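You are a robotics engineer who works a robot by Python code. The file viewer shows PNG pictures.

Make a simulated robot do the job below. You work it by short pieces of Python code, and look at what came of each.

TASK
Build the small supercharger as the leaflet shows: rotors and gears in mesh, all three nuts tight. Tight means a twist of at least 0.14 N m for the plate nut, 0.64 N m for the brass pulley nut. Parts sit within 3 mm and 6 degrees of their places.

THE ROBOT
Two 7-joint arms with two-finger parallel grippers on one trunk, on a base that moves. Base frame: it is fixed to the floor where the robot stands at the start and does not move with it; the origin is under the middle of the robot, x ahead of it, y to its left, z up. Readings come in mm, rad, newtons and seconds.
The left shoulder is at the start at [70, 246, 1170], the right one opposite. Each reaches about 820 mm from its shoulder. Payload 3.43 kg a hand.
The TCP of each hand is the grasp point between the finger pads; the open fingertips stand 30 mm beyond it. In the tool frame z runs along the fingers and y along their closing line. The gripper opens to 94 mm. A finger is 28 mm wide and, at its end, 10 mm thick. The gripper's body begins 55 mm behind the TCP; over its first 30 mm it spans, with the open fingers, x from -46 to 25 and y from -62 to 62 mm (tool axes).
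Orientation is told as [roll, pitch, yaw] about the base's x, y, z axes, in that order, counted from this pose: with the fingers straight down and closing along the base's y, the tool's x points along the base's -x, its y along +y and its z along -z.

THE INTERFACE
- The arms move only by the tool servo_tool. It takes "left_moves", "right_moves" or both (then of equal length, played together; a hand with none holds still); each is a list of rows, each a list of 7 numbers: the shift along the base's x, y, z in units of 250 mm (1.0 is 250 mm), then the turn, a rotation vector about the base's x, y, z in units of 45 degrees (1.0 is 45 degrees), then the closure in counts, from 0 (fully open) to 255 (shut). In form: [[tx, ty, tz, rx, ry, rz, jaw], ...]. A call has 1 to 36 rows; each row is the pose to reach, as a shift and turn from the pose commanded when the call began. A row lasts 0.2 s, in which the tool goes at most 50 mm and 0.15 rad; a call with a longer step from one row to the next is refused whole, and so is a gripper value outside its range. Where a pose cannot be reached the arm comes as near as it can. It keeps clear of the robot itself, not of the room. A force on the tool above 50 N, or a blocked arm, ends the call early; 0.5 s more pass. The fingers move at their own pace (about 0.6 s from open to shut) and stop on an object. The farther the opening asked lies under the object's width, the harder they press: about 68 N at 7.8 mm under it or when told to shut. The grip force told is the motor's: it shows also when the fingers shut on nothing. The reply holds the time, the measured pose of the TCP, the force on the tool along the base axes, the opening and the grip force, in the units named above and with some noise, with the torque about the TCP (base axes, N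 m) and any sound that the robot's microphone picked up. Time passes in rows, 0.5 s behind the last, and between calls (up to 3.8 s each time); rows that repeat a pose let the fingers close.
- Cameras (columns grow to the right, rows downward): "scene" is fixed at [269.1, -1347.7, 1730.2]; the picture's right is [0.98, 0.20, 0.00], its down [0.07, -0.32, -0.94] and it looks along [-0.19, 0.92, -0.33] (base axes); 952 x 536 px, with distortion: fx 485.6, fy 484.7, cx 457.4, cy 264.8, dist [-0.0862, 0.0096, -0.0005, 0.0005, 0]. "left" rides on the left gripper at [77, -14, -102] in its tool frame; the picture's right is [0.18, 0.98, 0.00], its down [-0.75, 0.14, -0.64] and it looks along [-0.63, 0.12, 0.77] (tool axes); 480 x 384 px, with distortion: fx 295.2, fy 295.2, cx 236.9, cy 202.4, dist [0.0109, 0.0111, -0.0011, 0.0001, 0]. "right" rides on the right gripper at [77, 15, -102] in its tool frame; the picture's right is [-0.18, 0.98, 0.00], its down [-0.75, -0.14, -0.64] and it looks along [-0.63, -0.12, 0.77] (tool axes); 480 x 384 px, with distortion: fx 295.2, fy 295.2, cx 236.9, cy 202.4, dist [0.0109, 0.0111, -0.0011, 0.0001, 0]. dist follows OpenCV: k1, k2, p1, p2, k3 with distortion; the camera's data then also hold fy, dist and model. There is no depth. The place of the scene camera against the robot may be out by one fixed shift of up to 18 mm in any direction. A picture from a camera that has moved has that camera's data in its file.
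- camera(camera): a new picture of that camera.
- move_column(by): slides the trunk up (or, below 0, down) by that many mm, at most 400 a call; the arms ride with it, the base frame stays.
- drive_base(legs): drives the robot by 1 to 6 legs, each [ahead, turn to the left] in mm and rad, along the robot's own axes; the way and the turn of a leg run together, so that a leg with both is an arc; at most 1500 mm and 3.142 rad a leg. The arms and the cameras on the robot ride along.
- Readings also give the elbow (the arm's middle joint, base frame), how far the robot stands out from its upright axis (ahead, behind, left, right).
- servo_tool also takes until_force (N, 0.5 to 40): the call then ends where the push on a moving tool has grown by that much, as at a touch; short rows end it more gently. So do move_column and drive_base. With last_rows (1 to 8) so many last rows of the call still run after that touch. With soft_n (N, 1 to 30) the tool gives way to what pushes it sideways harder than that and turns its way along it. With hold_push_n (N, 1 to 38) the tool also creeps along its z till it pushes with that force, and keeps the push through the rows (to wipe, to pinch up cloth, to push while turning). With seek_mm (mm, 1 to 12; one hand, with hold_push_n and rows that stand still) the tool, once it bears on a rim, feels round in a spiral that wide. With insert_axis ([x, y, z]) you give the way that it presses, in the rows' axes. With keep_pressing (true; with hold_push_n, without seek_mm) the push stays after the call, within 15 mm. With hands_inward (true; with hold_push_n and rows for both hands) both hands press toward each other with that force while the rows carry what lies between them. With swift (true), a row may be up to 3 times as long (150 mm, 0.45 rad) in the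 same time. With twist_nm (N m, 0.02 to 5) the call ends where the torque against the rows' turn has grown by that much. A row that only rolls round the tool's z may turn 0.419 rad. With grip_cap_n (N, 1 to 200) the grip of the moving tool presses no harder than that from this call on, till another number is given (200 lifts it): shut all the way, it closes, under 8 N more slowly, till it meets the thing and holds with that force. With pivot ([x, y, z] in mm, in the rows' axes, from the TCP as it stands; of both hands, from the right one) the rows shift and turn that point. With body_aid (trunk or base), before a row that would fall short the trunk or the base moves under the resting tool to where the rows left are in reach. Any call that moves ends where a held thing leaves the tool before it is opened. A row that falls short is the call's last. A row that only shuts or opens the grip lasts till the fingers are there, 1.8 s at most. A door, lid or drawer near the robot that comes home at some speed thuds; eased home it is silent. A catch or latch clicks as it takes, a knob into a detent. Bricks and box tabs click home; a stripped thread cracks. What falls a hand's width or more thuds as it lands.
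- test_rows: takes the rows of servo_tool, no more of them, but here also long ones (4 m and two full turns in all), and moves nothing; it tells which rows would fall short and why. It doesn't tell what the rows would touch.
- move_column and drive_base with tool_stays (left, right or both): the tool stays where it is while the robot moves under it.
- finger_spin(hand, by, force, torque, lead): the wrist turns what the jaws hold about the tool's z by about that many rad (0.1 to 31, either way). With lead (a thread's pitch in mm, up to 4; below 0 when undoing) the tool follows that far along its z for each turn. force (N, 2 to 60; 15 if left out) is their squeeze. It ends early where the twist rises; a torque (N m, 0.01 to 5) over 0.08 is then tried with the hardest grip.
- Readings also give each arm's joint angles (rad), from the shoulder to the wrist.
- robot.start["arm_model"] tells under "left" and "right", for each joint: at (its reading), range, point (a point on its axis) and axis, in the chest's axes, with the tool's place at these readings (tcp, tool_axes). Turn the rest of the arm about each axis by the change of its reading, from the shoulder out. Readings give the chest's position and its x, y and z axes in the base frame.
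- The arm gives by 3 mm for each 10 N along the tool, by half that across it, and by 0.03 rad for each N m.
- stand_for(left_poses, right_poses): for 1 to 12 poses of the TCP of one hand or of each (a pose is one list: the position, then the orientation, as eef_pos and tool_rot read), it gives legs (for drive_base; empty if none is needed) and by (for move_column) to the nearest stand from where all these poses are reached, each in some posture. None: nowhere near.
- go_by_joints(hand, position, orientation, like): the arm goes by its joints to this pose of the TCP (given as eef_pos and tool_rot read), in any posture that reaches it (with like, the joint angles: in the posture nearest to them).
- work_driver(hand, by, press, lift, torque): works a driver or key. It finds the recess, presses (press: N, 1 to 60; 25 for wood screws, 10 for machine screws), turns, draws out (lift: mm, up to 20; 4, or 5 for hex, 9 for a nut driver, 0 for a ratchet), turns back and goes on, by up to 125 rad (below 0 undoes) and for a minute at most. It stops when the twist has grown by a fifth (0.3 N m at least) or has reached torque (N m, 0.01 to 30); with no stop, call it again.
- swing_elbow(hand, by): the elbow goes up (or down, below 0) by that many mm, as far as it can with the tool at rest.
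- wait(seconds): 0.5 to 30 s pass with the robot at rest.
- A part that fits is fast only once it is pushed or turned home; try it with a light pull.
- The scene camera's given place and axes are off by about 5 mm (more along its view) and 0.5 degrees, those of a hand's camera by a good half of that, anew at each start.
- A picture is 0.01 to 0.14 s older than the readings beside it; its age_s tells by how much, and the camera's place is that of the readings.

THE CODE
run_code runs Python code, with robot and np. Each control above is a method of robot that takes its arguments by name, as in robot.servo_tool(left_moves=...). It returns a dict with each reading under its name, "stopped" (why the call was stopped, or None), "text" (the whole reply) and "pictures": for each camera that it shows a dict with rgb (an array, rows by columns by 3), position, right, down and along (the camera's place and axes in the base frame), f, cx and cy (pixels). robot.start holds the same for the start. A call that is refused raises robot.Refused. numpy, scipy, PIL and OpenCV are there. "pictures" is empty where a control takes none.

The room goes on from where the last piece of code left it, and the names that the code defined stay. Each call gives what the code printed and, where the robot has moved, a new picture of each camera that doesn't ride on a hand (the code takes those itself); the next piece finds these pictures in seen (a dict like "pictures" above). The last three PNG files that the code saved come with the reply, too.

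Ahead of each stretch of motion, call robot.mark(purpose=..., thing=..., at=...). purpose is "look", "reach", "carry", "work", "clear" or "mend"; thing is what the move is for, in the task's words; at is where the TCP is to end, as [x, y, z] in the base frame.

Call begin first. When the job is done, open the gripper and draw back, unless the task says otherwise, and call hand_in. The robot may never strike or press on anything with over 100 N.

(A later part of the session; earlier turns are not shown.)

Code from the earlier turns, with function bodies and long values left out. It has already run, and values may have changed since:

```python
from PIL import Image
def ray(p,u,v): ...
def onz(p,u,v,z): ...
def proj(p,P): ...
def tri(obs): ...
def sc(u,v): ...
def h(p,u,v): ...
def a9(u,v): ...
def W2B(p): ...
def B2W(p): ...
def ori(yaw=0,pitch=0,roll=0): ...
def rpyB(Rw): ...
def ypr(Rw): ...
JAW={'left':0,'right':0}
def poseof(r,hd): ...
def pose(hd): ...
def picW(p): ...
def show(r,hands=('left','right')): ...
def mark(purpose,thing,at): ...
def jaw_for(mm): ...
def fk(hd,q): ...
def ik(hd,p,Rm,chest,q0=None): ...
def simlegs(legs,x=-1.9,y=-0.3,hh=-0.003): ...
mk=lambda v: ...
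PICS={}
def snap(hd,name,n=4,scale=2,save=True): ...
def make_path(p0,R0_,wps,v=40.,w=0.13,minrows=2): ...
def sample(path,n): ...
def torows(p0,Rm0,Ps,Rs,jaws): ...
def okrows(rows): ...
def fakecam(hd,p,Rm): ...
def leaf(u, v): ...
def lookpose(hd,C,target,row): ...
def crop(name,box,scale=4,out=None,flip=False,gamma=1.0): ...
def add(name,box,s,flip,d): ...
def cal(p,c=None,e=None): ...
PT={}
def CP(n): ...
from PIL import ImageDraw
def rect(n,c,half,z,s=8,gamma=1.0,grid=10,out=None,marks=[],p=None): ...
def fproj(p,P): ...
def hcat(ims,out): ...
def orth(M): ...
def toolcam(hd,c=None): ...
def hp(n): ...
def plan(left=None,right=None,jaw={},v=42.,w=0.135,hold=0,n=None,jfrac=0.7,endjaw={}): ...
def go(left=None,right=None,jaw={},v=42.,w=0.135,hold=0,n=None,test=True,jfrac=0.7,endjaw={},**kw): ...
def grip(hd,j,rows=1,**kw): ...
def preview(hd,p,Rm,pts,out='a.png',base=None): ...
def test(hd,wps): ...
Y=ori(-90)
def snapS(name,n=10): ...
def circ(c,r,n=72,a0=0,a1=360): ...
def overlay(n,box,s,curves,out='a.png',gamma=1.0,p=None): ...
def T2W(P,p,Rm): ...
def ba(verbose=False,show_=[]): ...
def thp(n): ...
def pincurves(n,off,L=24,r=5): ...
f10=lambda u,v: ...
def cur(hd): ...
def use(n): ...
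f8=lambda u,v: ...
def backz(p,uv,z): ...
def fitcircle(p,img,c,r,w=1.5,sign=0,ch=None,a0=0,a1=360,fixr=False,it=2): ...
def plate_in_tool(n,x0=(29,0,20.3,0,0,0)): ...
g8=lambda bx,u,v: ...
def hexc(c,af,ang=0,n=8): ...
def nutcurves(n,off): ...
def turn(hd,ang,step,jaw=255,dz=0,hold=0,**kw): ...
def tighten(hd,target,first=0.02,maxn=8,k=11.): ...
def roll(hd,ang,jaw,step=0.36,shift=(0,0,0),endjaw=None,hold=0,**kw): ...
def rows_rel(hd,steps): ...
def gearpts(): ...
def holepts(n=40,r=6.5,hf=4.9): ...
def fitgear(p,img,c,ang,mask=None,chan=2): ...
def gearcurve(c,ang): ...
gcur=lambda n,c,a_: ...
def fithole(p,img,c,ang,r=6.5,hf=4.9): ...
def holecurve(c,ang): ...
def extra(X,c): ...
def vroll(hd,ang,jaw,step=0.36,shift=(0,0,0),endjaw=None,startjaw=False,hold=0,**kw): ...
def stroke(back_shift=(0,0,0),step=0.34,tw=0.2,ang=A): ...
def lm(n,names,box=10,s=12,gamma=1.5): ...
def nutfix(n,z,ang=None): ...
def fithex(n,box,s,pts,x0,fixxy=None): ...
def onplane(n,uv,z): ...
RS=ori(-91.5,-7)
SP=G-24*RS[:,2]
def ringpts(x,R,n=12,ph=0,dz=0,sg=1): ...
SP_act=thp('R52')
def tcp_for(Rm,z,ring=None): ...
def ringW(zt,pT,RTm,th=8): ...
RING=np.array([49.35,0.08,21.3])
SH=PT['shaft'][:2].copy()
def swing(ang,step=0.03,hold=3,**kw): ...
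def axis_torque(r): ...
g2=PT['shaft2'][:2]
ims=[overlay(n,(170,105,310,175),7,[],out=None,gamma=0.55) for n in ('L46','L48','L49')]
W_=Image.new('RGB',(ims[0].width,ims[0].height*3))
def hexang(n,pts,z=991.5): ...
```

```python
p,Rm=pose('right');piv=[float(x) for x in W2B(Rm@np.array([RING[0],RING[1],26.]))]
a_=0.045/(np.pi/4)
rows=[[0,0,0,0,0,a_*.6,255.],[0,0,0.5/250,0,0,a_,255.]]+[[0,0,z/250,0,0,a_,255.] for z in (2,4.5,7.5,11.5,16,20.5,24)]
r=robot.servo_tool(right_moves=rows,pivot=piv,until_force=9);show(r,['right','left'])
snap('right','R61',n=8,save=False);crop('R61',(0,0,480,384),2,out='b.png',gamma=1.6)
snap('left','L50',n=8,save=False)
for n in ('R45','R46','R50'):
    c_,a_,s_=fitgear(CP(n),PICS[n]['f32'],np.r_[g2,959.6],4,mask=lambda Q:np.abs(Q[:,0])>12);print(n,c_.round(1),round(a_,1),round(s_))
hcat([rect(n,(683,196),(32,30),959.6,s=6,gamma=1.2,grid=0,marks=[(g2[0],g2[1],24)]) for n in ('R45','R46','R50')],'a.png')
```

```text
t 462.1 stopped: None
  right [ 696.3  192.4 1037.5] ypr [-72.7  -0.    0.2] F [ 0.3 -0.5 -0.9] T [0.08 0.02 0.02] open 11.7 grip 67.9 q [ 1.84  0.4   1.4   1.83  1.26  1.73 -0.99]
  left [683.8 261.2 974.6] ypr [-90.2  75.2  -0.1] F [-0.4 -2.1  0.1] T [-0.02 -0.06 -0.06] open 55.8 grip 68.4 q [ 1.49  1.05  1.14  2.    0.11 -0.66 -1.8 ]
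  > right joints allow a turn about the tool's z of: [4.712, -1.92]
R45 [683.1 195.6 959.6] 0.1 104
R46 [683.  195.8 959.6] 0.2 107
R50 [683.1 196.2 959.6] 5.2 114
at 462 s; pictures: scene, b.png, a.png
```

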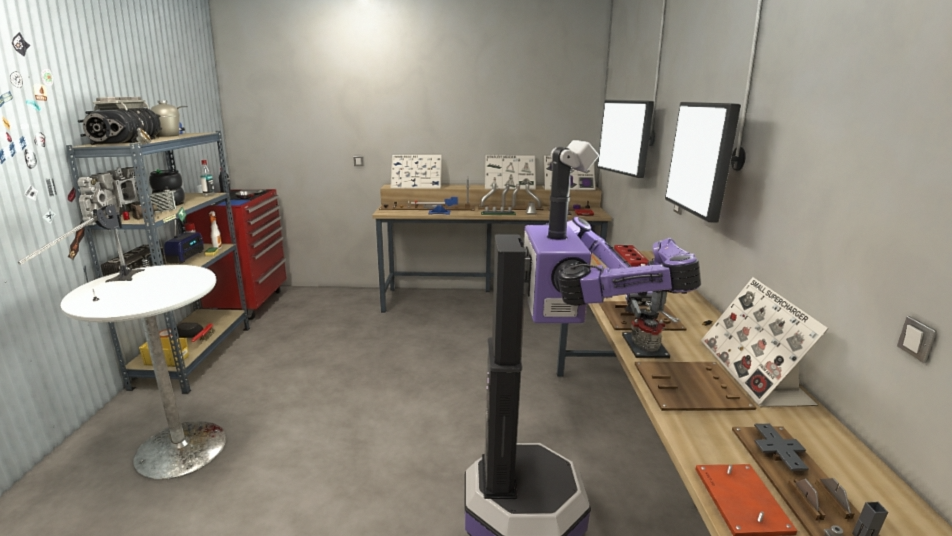

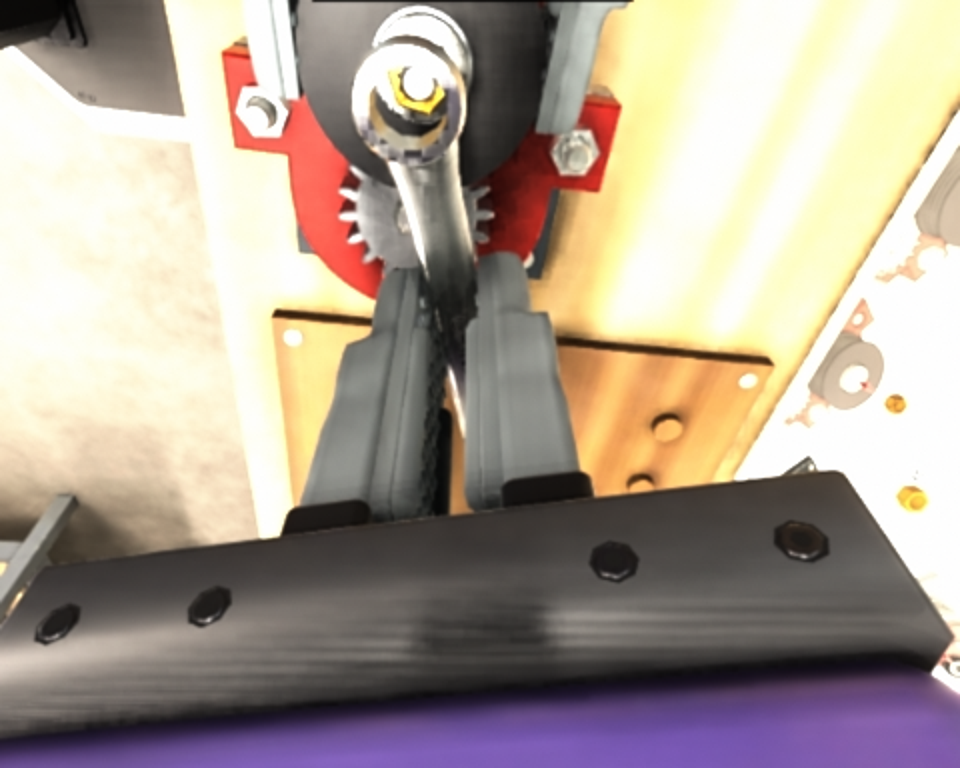

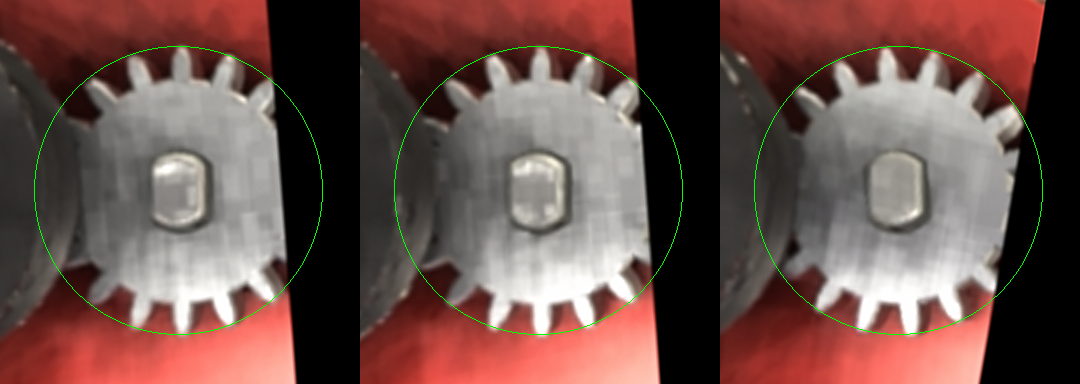

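```python
pl,Rl=pose('left');piv=[float(x) for x in W2B(np.r_[SH,972]-pl)]
a_=np.radians(7)/(np.pi/4)
mark('work','pulley',(680.5,261,975))
r=robot.servo_tool(left_moves=[[0,0,0,0,0,a_*u,255.] for u in (.2,.55,.85,1)],pivot=piv,twist_nm=0.4);show(r,['left'])
snap('right','R62',n=8,save=False);snap('left','L51',n=8,save=False)
for n in ('R61','R62'): add(n,(0,0),2,False,dict(rbNL=(293,337),rbFL=(748,381),studN=(256,112),studF=(577,158),shaft=(420,82)))
ba(False,[])
ims=[rect(n,(683,196),(32,30),959.6,s=8,gamma=1.2,grid=0,marks=[(g2[0],g2[1],24)]) for n in ('R61','R62')]
for im in ims:
    d_=ImageDraw.Draw(im)
    for k in range(0,360,20):
        t=np.radians(k);x0,y0=(196+30-g2[1])*8,(683+32-g2[0])*8
        d_.line([(x0-24*8*np.sin(t),y0-24*8*np.cos(t)),(x0-28*8*np.sin(t),y0-28*8*np.cos(t))],fill=(0,255,255))
hcat(ims,'a.png')
g1=np.array([683.1,239.9])
def teeth(ang): return [np.array([[g1[0]+24*np.cos(t),g1[1]+24*np.sin(t),z] for z in np.linspace(950,959.6,6)]) for t in np.radians(ang+20*np.arange(-3,4))]
ims=[overlay(n,(170,105,310,175),7,teeth(90),out=None,gamma=0.55) for n in ('L46','L51')]
W_=Image.new('RGB',(ims[0].width,ims[0].height*2))
for i,im in enumerate(ims): W_.paste(im,(0,i*im.height))
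W_.save('b.png')
```

```text
t 463.2 stopped: None
  left [680.9 261.8 975.2] ypr [-83.2  75.2  -0.2] F [-1.9 -2.8  0.6] T [ 0.02  0.02 -0.05] open 55.8 grip 67.9 q [ 1.45  1.11  1.16  2.09  0.1  -0.49 -1.88]
  > left joints allow a turn about the tool's z of: [2.094, -5.585]
misfit L4 {'studN': [0.9, -0.4]}
misfit L5 {'flR': [1.2, -0.2]}
misfit L27 {'ring': [0.1, 0.9]}
misfit L29 {'studN': [0.5, -1.9]}
misfit R9 {'shaft2': [-1.0, -0.0]}
misfit R19 {'gearA': [-0.9, 0.3]}
misfit R45 {'shaft2': [-1.2, -0.3]}
misfit R47 {'shaft2': [-0.4, -1.2], 'studN': [0.2, 1.3]}
misfit R50 {'lbNR': [-1.4, 0.1]}
misfit R53 {'studF': [0.7, 1.3]}
misfit R56 {'studN': [-0.7, 2.5]}
misfit R59 {'studN': [-0.9, -0.1], 'studF': [-0.2, 0.9], 'shaft': [0.9, -0.2]}
misfit R61 {'studN': [0.4, 2.2]}
misfit R62 {'studN': [0.4, 2.2]}
at 463 s; pictures: scene, a.png, b.png
```

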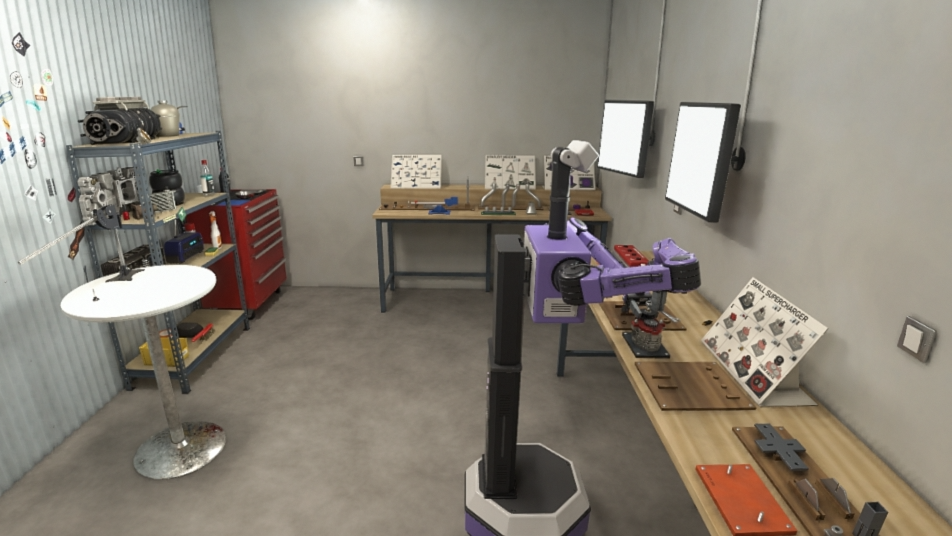

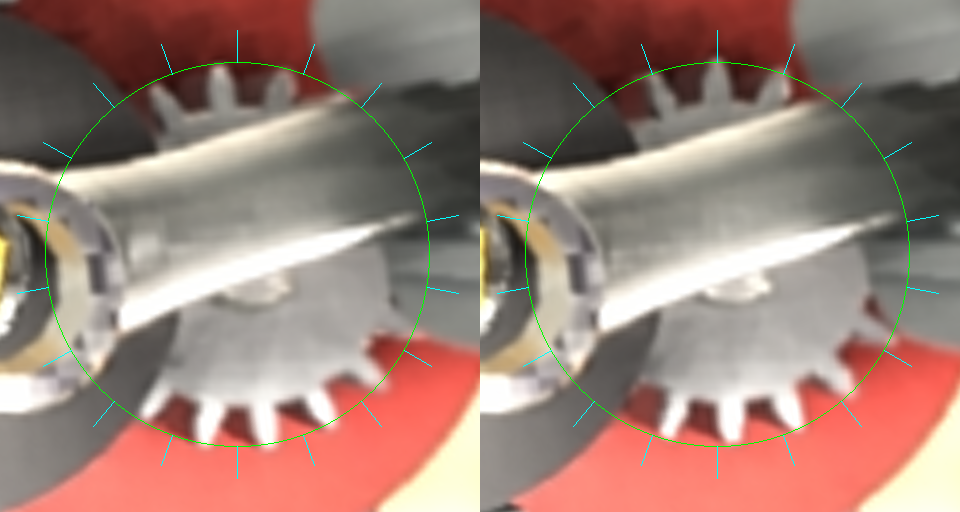

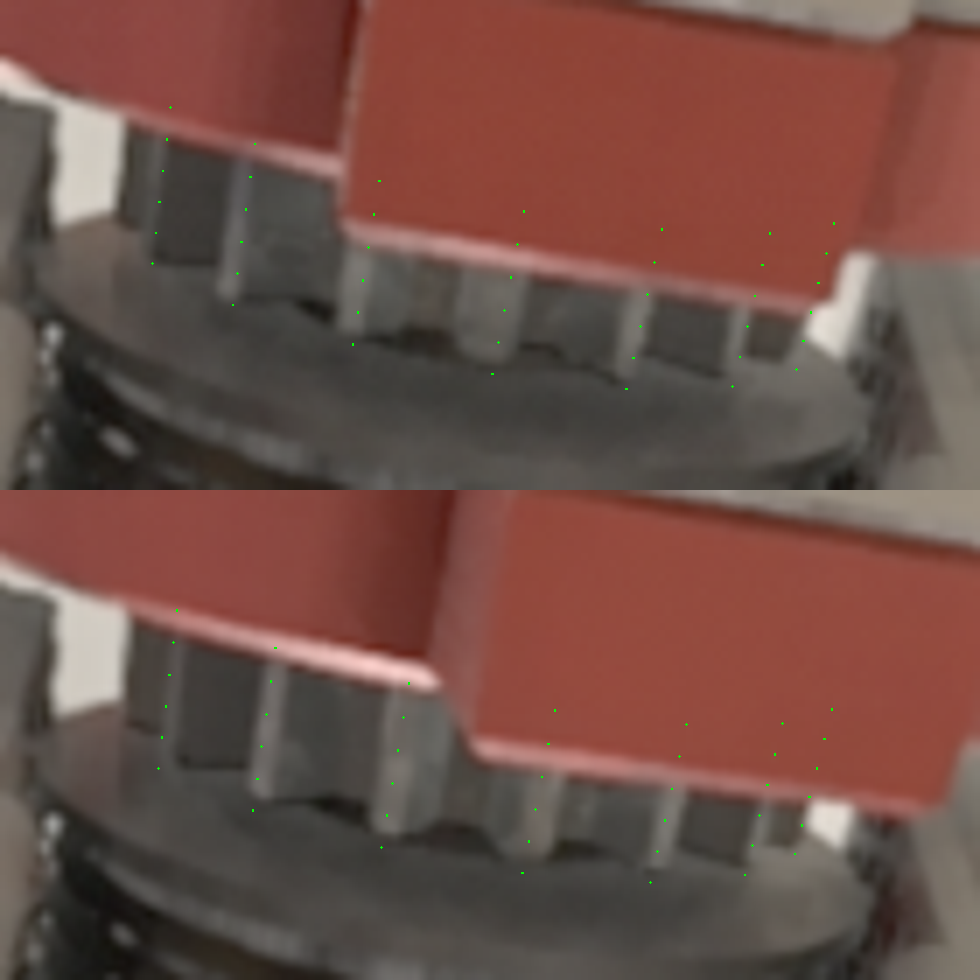

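```python
use('R62')
pl,Rl=cur('left');pr,Rr=cur('right');print(SP_act[0],ypr(SP_act[1]))
Rr_=plan(right=[((690,120,1042),ori(-78)),((677,15,1000),ori(-88,-4)),((672.6,-50,935),RS),(SP+[0,0,9],RS)],v=36)['right_moves']
Lp=plan(left=[(pl-40*Rl[:,2]+[0,0,4],Rl),((676,335,1010),ori(-87,75))],n=len(Rr_)-4)['left_moves']
L=[[0,0,0,0,0,0,jaw_for(80)]]*3+[row[:6]+[jaw_for(80)] for row in Lp];L.append(list(L[-1]))
t=robot.test_rows(left_moves=L,right_moves=Rr_)['text'];print(len(L),len(Rr_),t);assert 'every row is in reach' in t
mark('carry','spanner (back to its rests)',SP)
r=robot.servo_tool(left_moves=L,right_moves=Rr_);JAW['left']=jaw_for(80);show(r,['left','right'])
snap('right','R63',n=6,save=False);crop('R63',(0,0,480,384),2,out='b.png',gamma=2)
snap('left','L52',n=8,save=False);crop('L52',(130,0,330,160),5,out='a.png',gamma=0.65,flip=True)
```

```text
[672.877 -52.126 900.555] [-91.306  -6.436  -0.17 ]
10 10 every row is in reach
t 465.7 stopped: None
  left [ 675.2  334.5 1009.6] ypr [-87.1  75.1   0.3] F [-0.2  0.  -0.1] T [-0.02  0.    0.03] open 79.8 grip 0.1 q [ 1.65  1.33  1.08  2.1   0.04 -0.81 -1.63]
  right [672.3 -51.6 908.9] ypr [-91.1  -6.9  -0.1] F [ 0.1  0.6 -1.1] T [0.02 0.01 0.  ] open 11.7 grip 67.7 q [ 1.71  1.27  1.12  2.18  1.09  1.41 -1.03]
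  > left joints allow a turn about the tool's z of: [1.396, -5.411]
  > right joints allow a turn about the tool's z of: [4.014, -1.92]
at 466 s; pictures: scene, b.png, a.png
```

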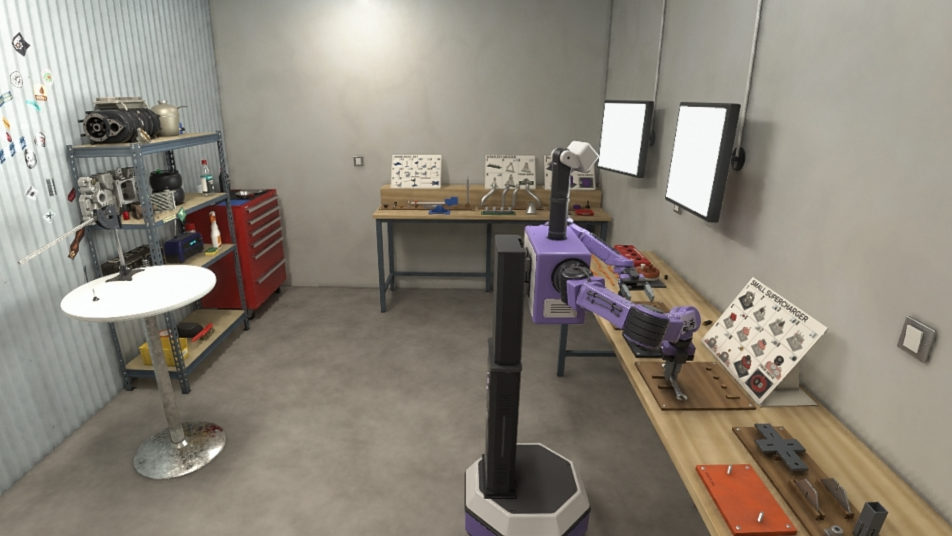

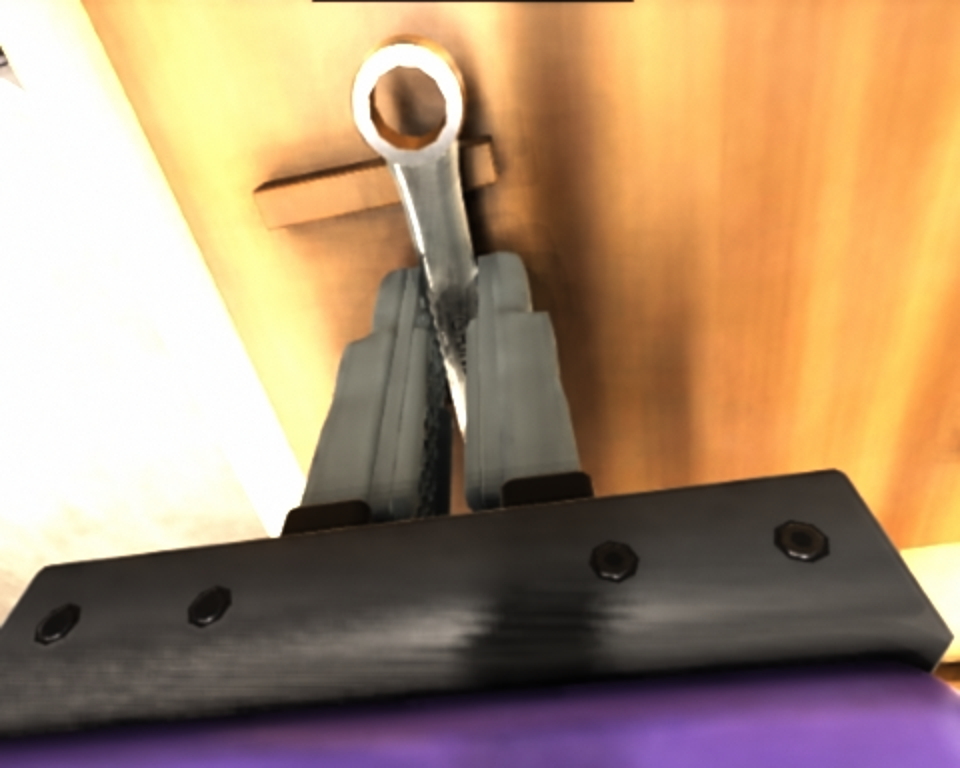

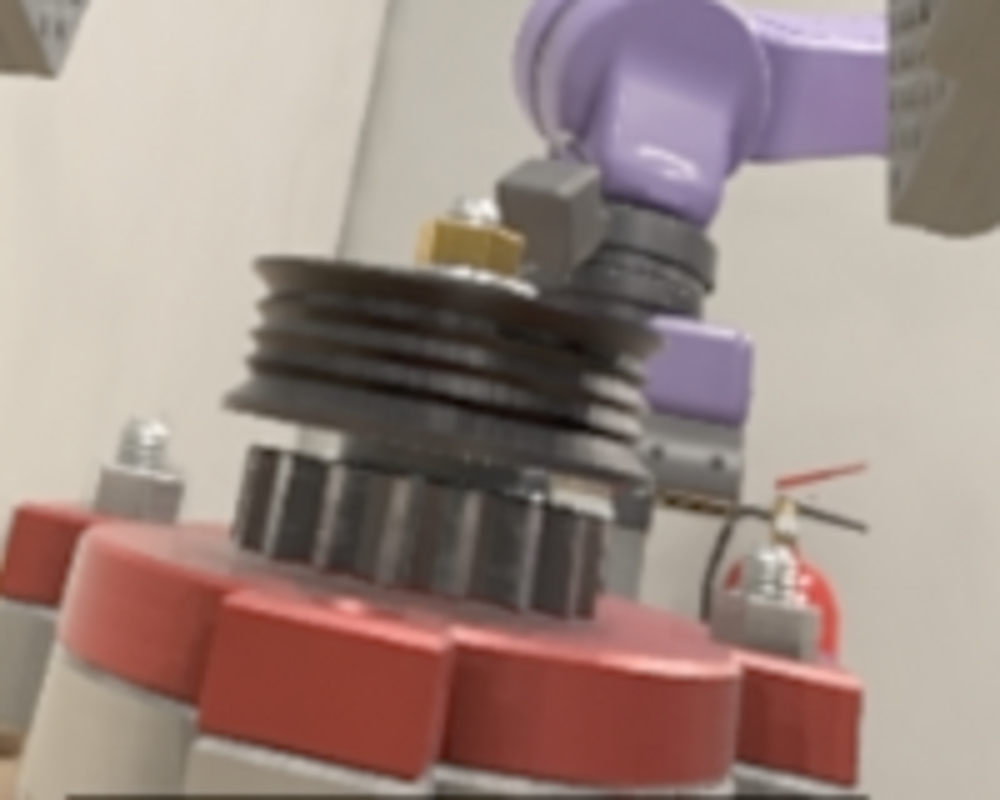

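```python
steps=[((0.2,-0.2,-z),255) for z in (2,4.2,6,7.5,8.7,9.7)]
r=robot.servo_tool(right_moves=rows_rel('right',steps),until_force=3);show(r,['right'])
snap('right','R64',n=4,save=False);crop('R64',(0,0,480,384),2,out='b.png',gamma=2)
```

```text
t 467.3 stopped: None
  right [674.  -52.4 901. ] ypr [-91.1  -6.9  -0.2] F [-0.7 -0.5 -0.9] T [ 0.02 -0.02  0.  ] open 11.7 grip 68.0 q [ 1.7   1.26  1.11  2.17  1.09  1.39 -1.03]
  > right joints allow a turn about the tool's z of: [4.014, -1.92]
at 467 s; pictures: scene, b.png
```

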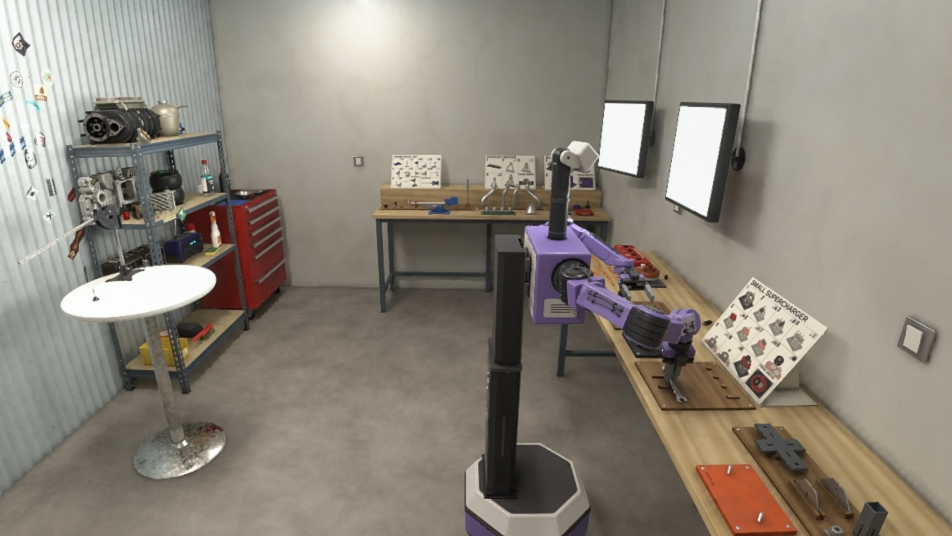

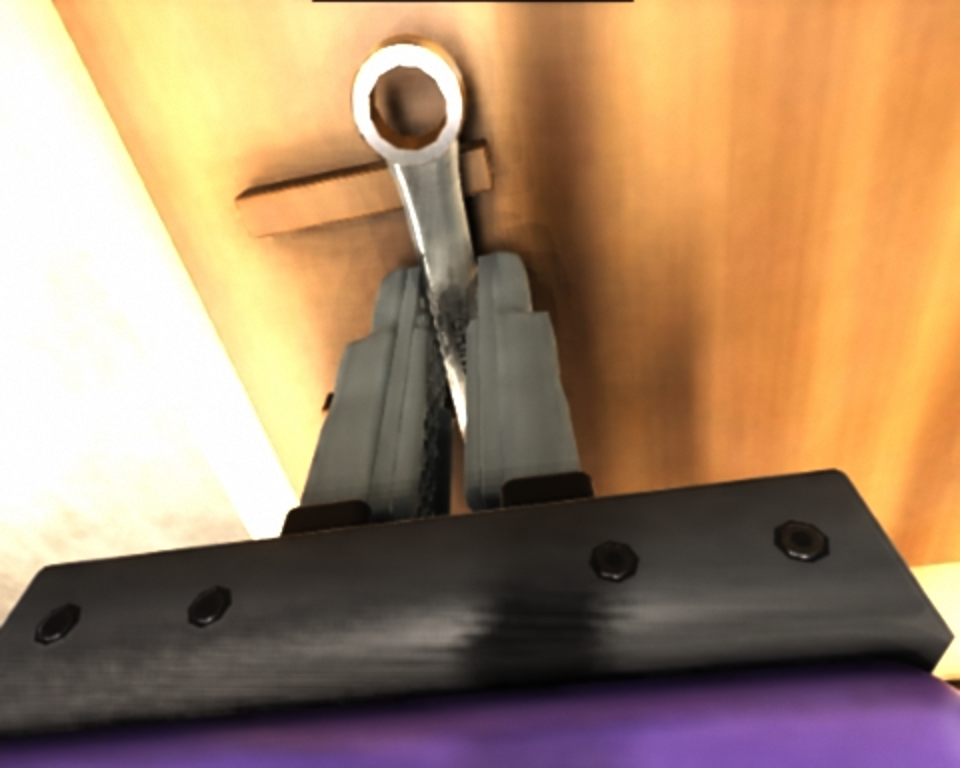

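```python
pr,Rr=cur('right');pl,Rl=cur('left')
Rr_=plan(right=[(pr-30*Rr[:,2],Rr),((668,-50,1000),ori(-90,-2)),((655,-55,1050),Y)],v=32)['right_moves']
n=max(len(Rr_),8)
Rr_=plan(right=[(pr-30*Rr[:,2],Rr),((668,-50,1000),ori(-90,-2)),((655,-55,1050),Y)],n=n)['right_moves']
Rr_=[[0,0,0,0,0,0,jaw_for(34)]]*2+[row[:6]+[float(jaw_for(34)*(1-min(1,max(0,k-1)/4)))] for k,row in enumerate(Rr_)]
L=plan(left=[((688,400,1075),ori(-90,30))],jaw={'left':0},n=len(Rr_))['left_moves']
t=robot.test_rows(left_moves=L,right_moves=Rr_)['text'];print(len(L),len(Rr_),t);assert 'every row is in reach' in t
mark('clear','spanner',(655,-55,1050))
r=robot.servo_tool(left_moves=L,right_moves=Rr_);JAW['left']=0;JAW['right']=0;show(r,['left','right'])
snap('right','R65',n=4,save=False);crop('R65',(0,0,480,384),2,out='b.png',gamma=2)
snap('left','L53',n=8,save=False);crop('L53',(0,0,480,384),2,out='c.png',flip=True)
crop('L53',(150,100,290,230),7,out='a.png',flip=True)
```

```text
10 10 every row is in reach
t 469.7 stopped: None
  left [ 687.8  401.6 1075.9] ypr [-89.9  29.8   0.3] F [-0.7 -0.1 -0.4] T [0.   0.01 0.01] open 92.9 grip 0.0 q [ 2.25  1.26  0.98  2.13 -0.59 -1.37 -0.48]
  right [ 653.2  -54.2 1051.5] ypr [-90.2  -0.2   0.5] F [0.4 0.2 0.4] T [ 0.01  0.02 -0.01] open 93.5 grip 0.2 q [ 2.07  1.3   1.21  2.3   1.13  1.92 -1.19]
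  > left joints allow a turn about the tool's z of: [2.618, -4.887]
  > right joints allow a turn about the tool's z of: [4.189, -1.745]
at 470 s; pictures: scene, b.png, c.png, a.png
```

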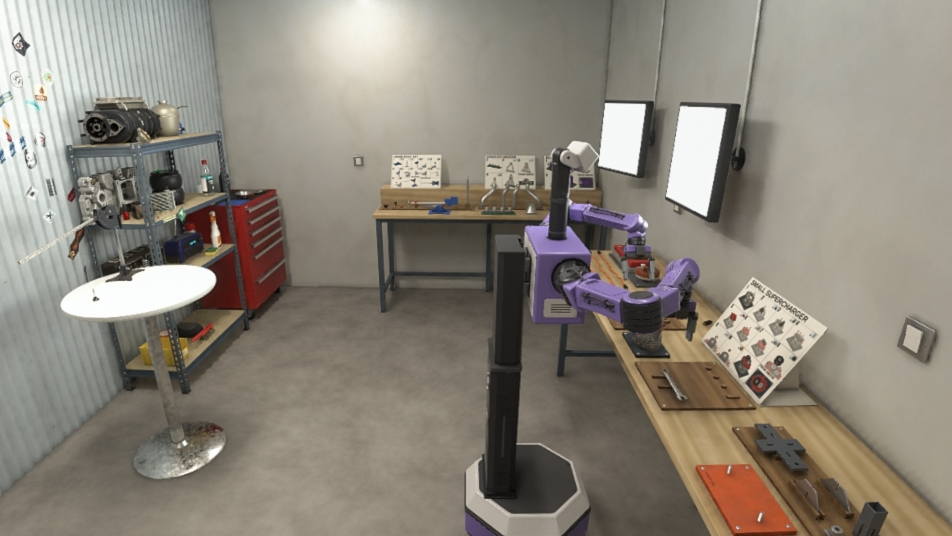

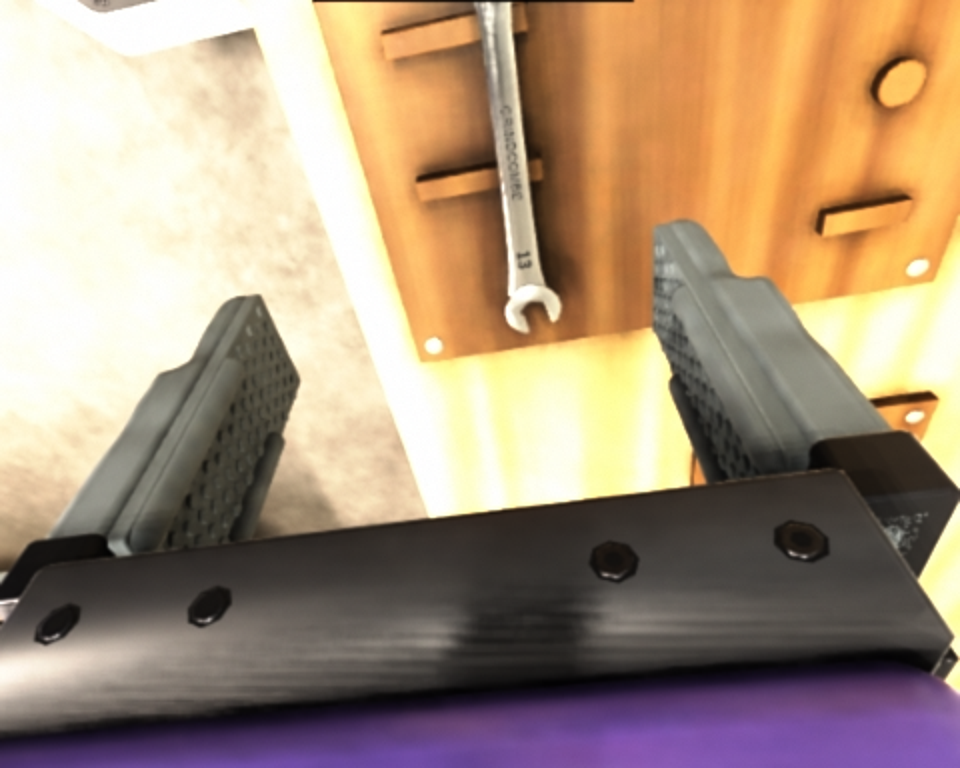

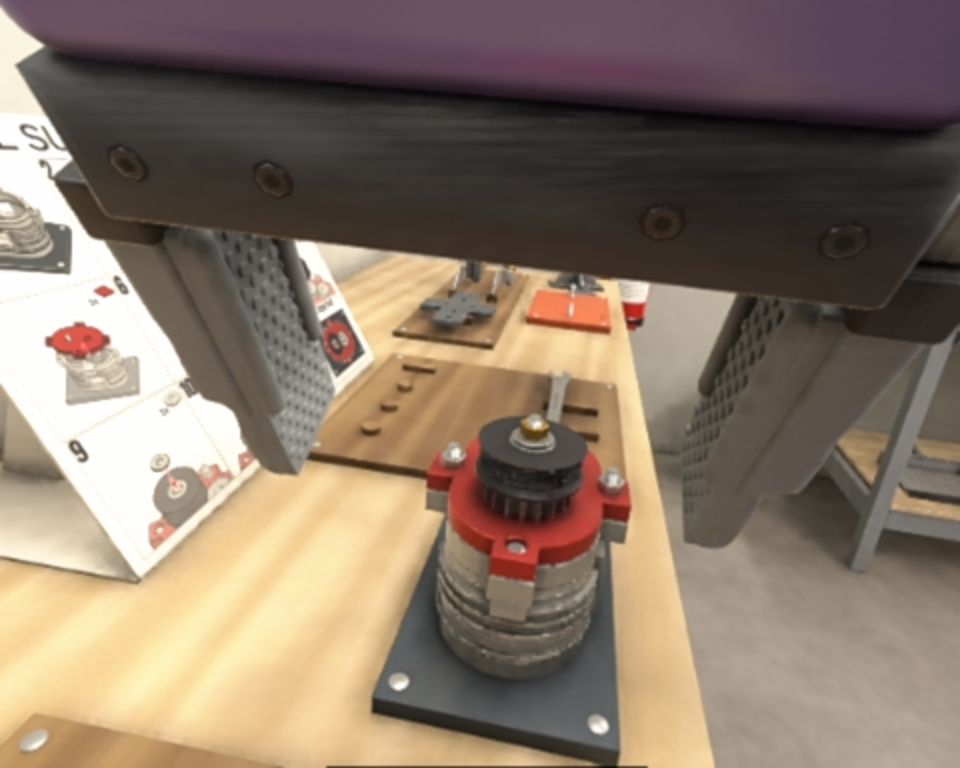

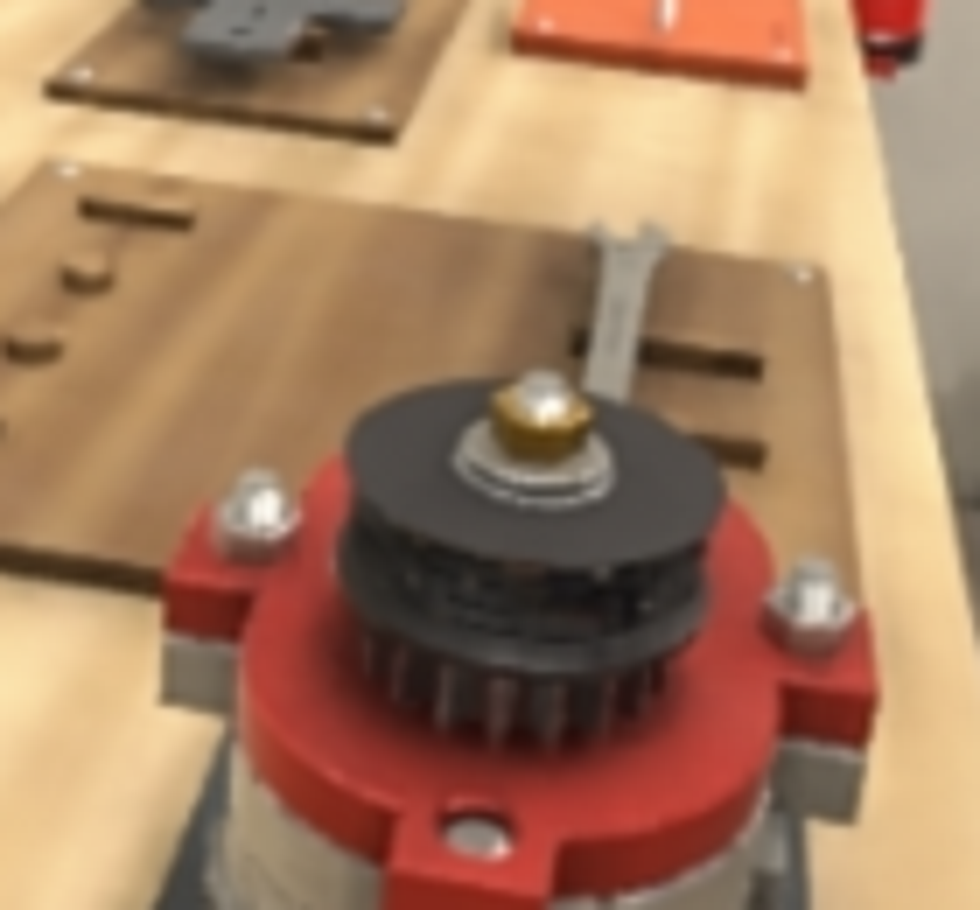

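```python
snapS('S9')
c=[683.1,239.9]
i1=overlay('L52',(160,20,300,130),6,teeth(90)+[circ(c+[981.8],29,48),hexc(c+[991.5],13,58)],out=None,gamma=0.6).rotate(180)
i2=overlay('L53',(165,110,265,190),8,teeth(90),out=None,gamma=0.6).rotate(180)
hcat([i1,i2],'a.png')
A0=np.asarray(PICS['S0']['rgb'],float);A1=np.asarray(PICS['S9']['rgb'],float)
D=np.abs(A0-A1*A0.mean()/A1.mean()).max(2)
Image.fromarray((D*4).clip(0,255).astype(np.uint8)).save('b.png')
W_=Image.new('RGB',(1200,600))
for i,n in enumerate(('S0','S9')): W_.paste(Image.fromarray(PICS[n]['rgb']).crop((600,240,840,480)).resize((600,600),Image.BICUBIC),(600*i,0))
W_.save('c.png')
```

```text
at 470 s; pictures: a.png, b.png, c.png
```

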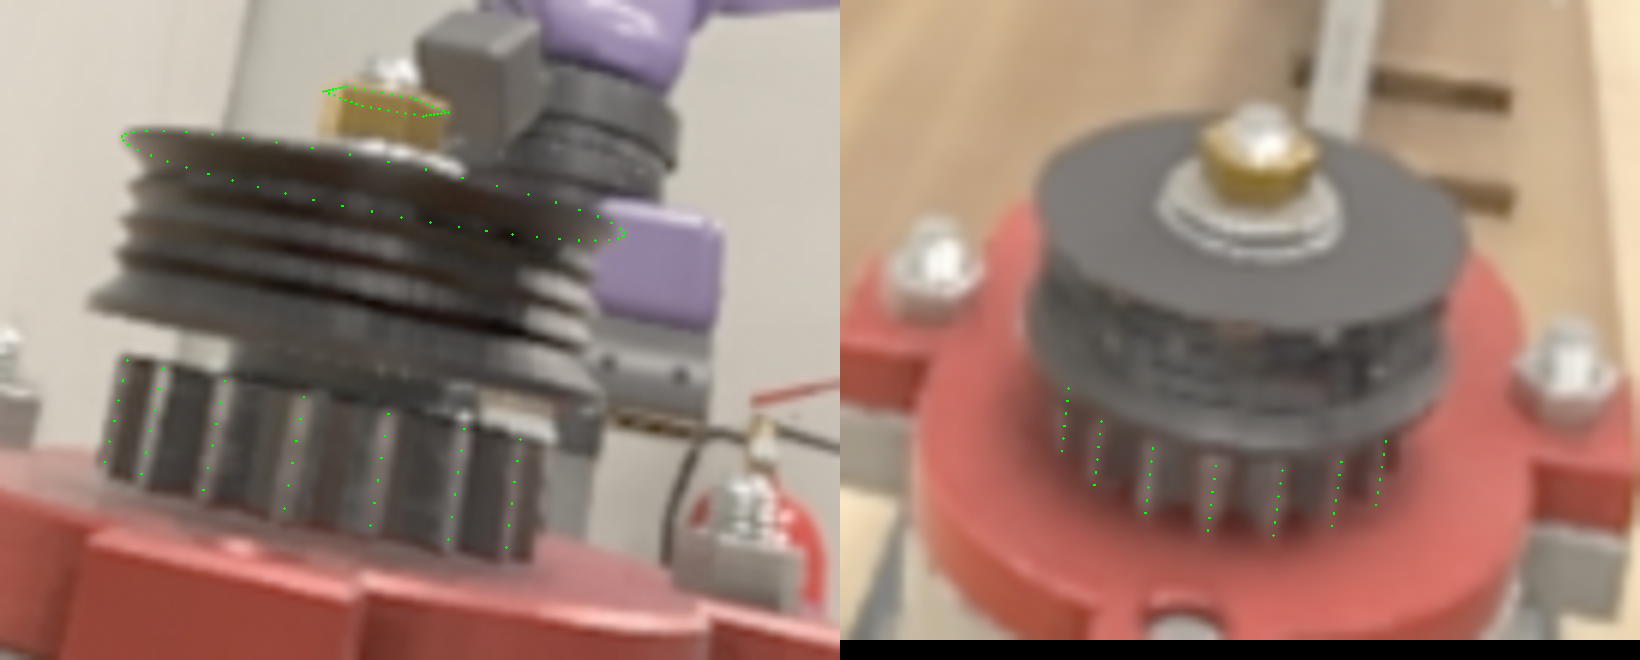

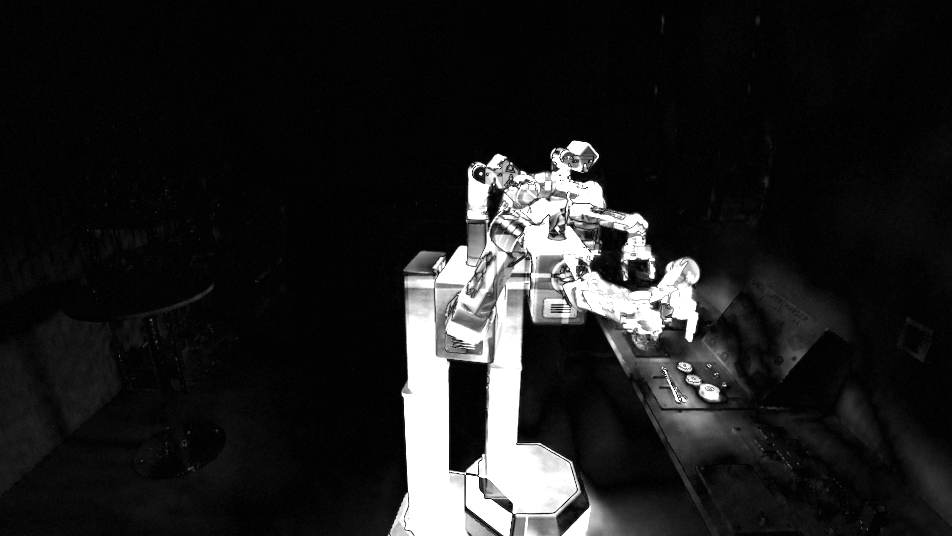

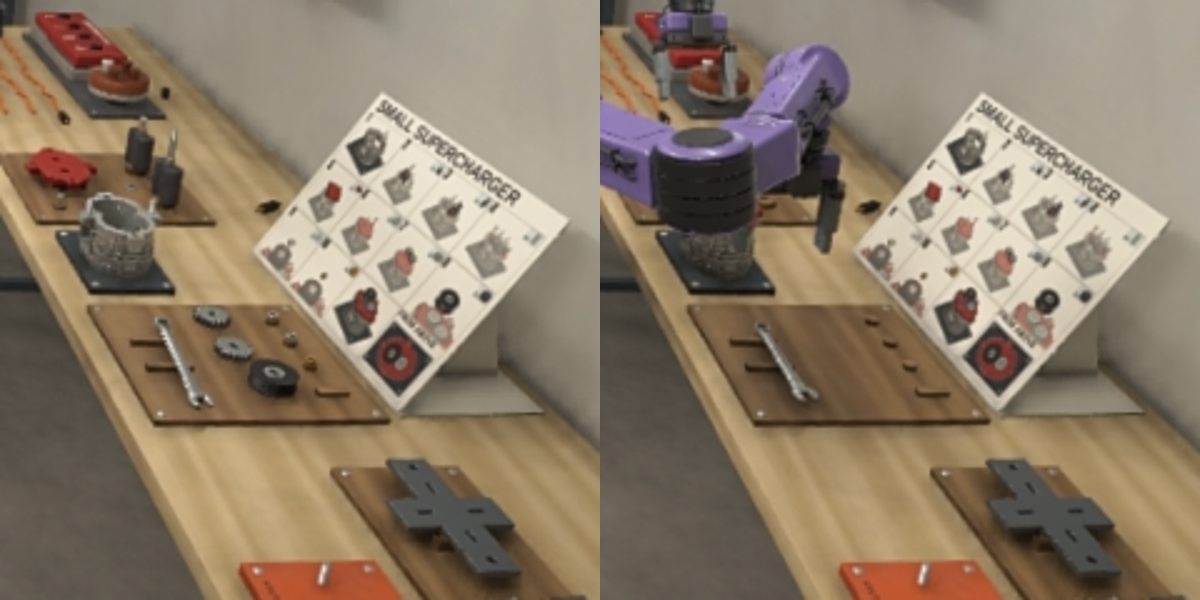

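Request:
hand_in()

```text
Handed in.
```

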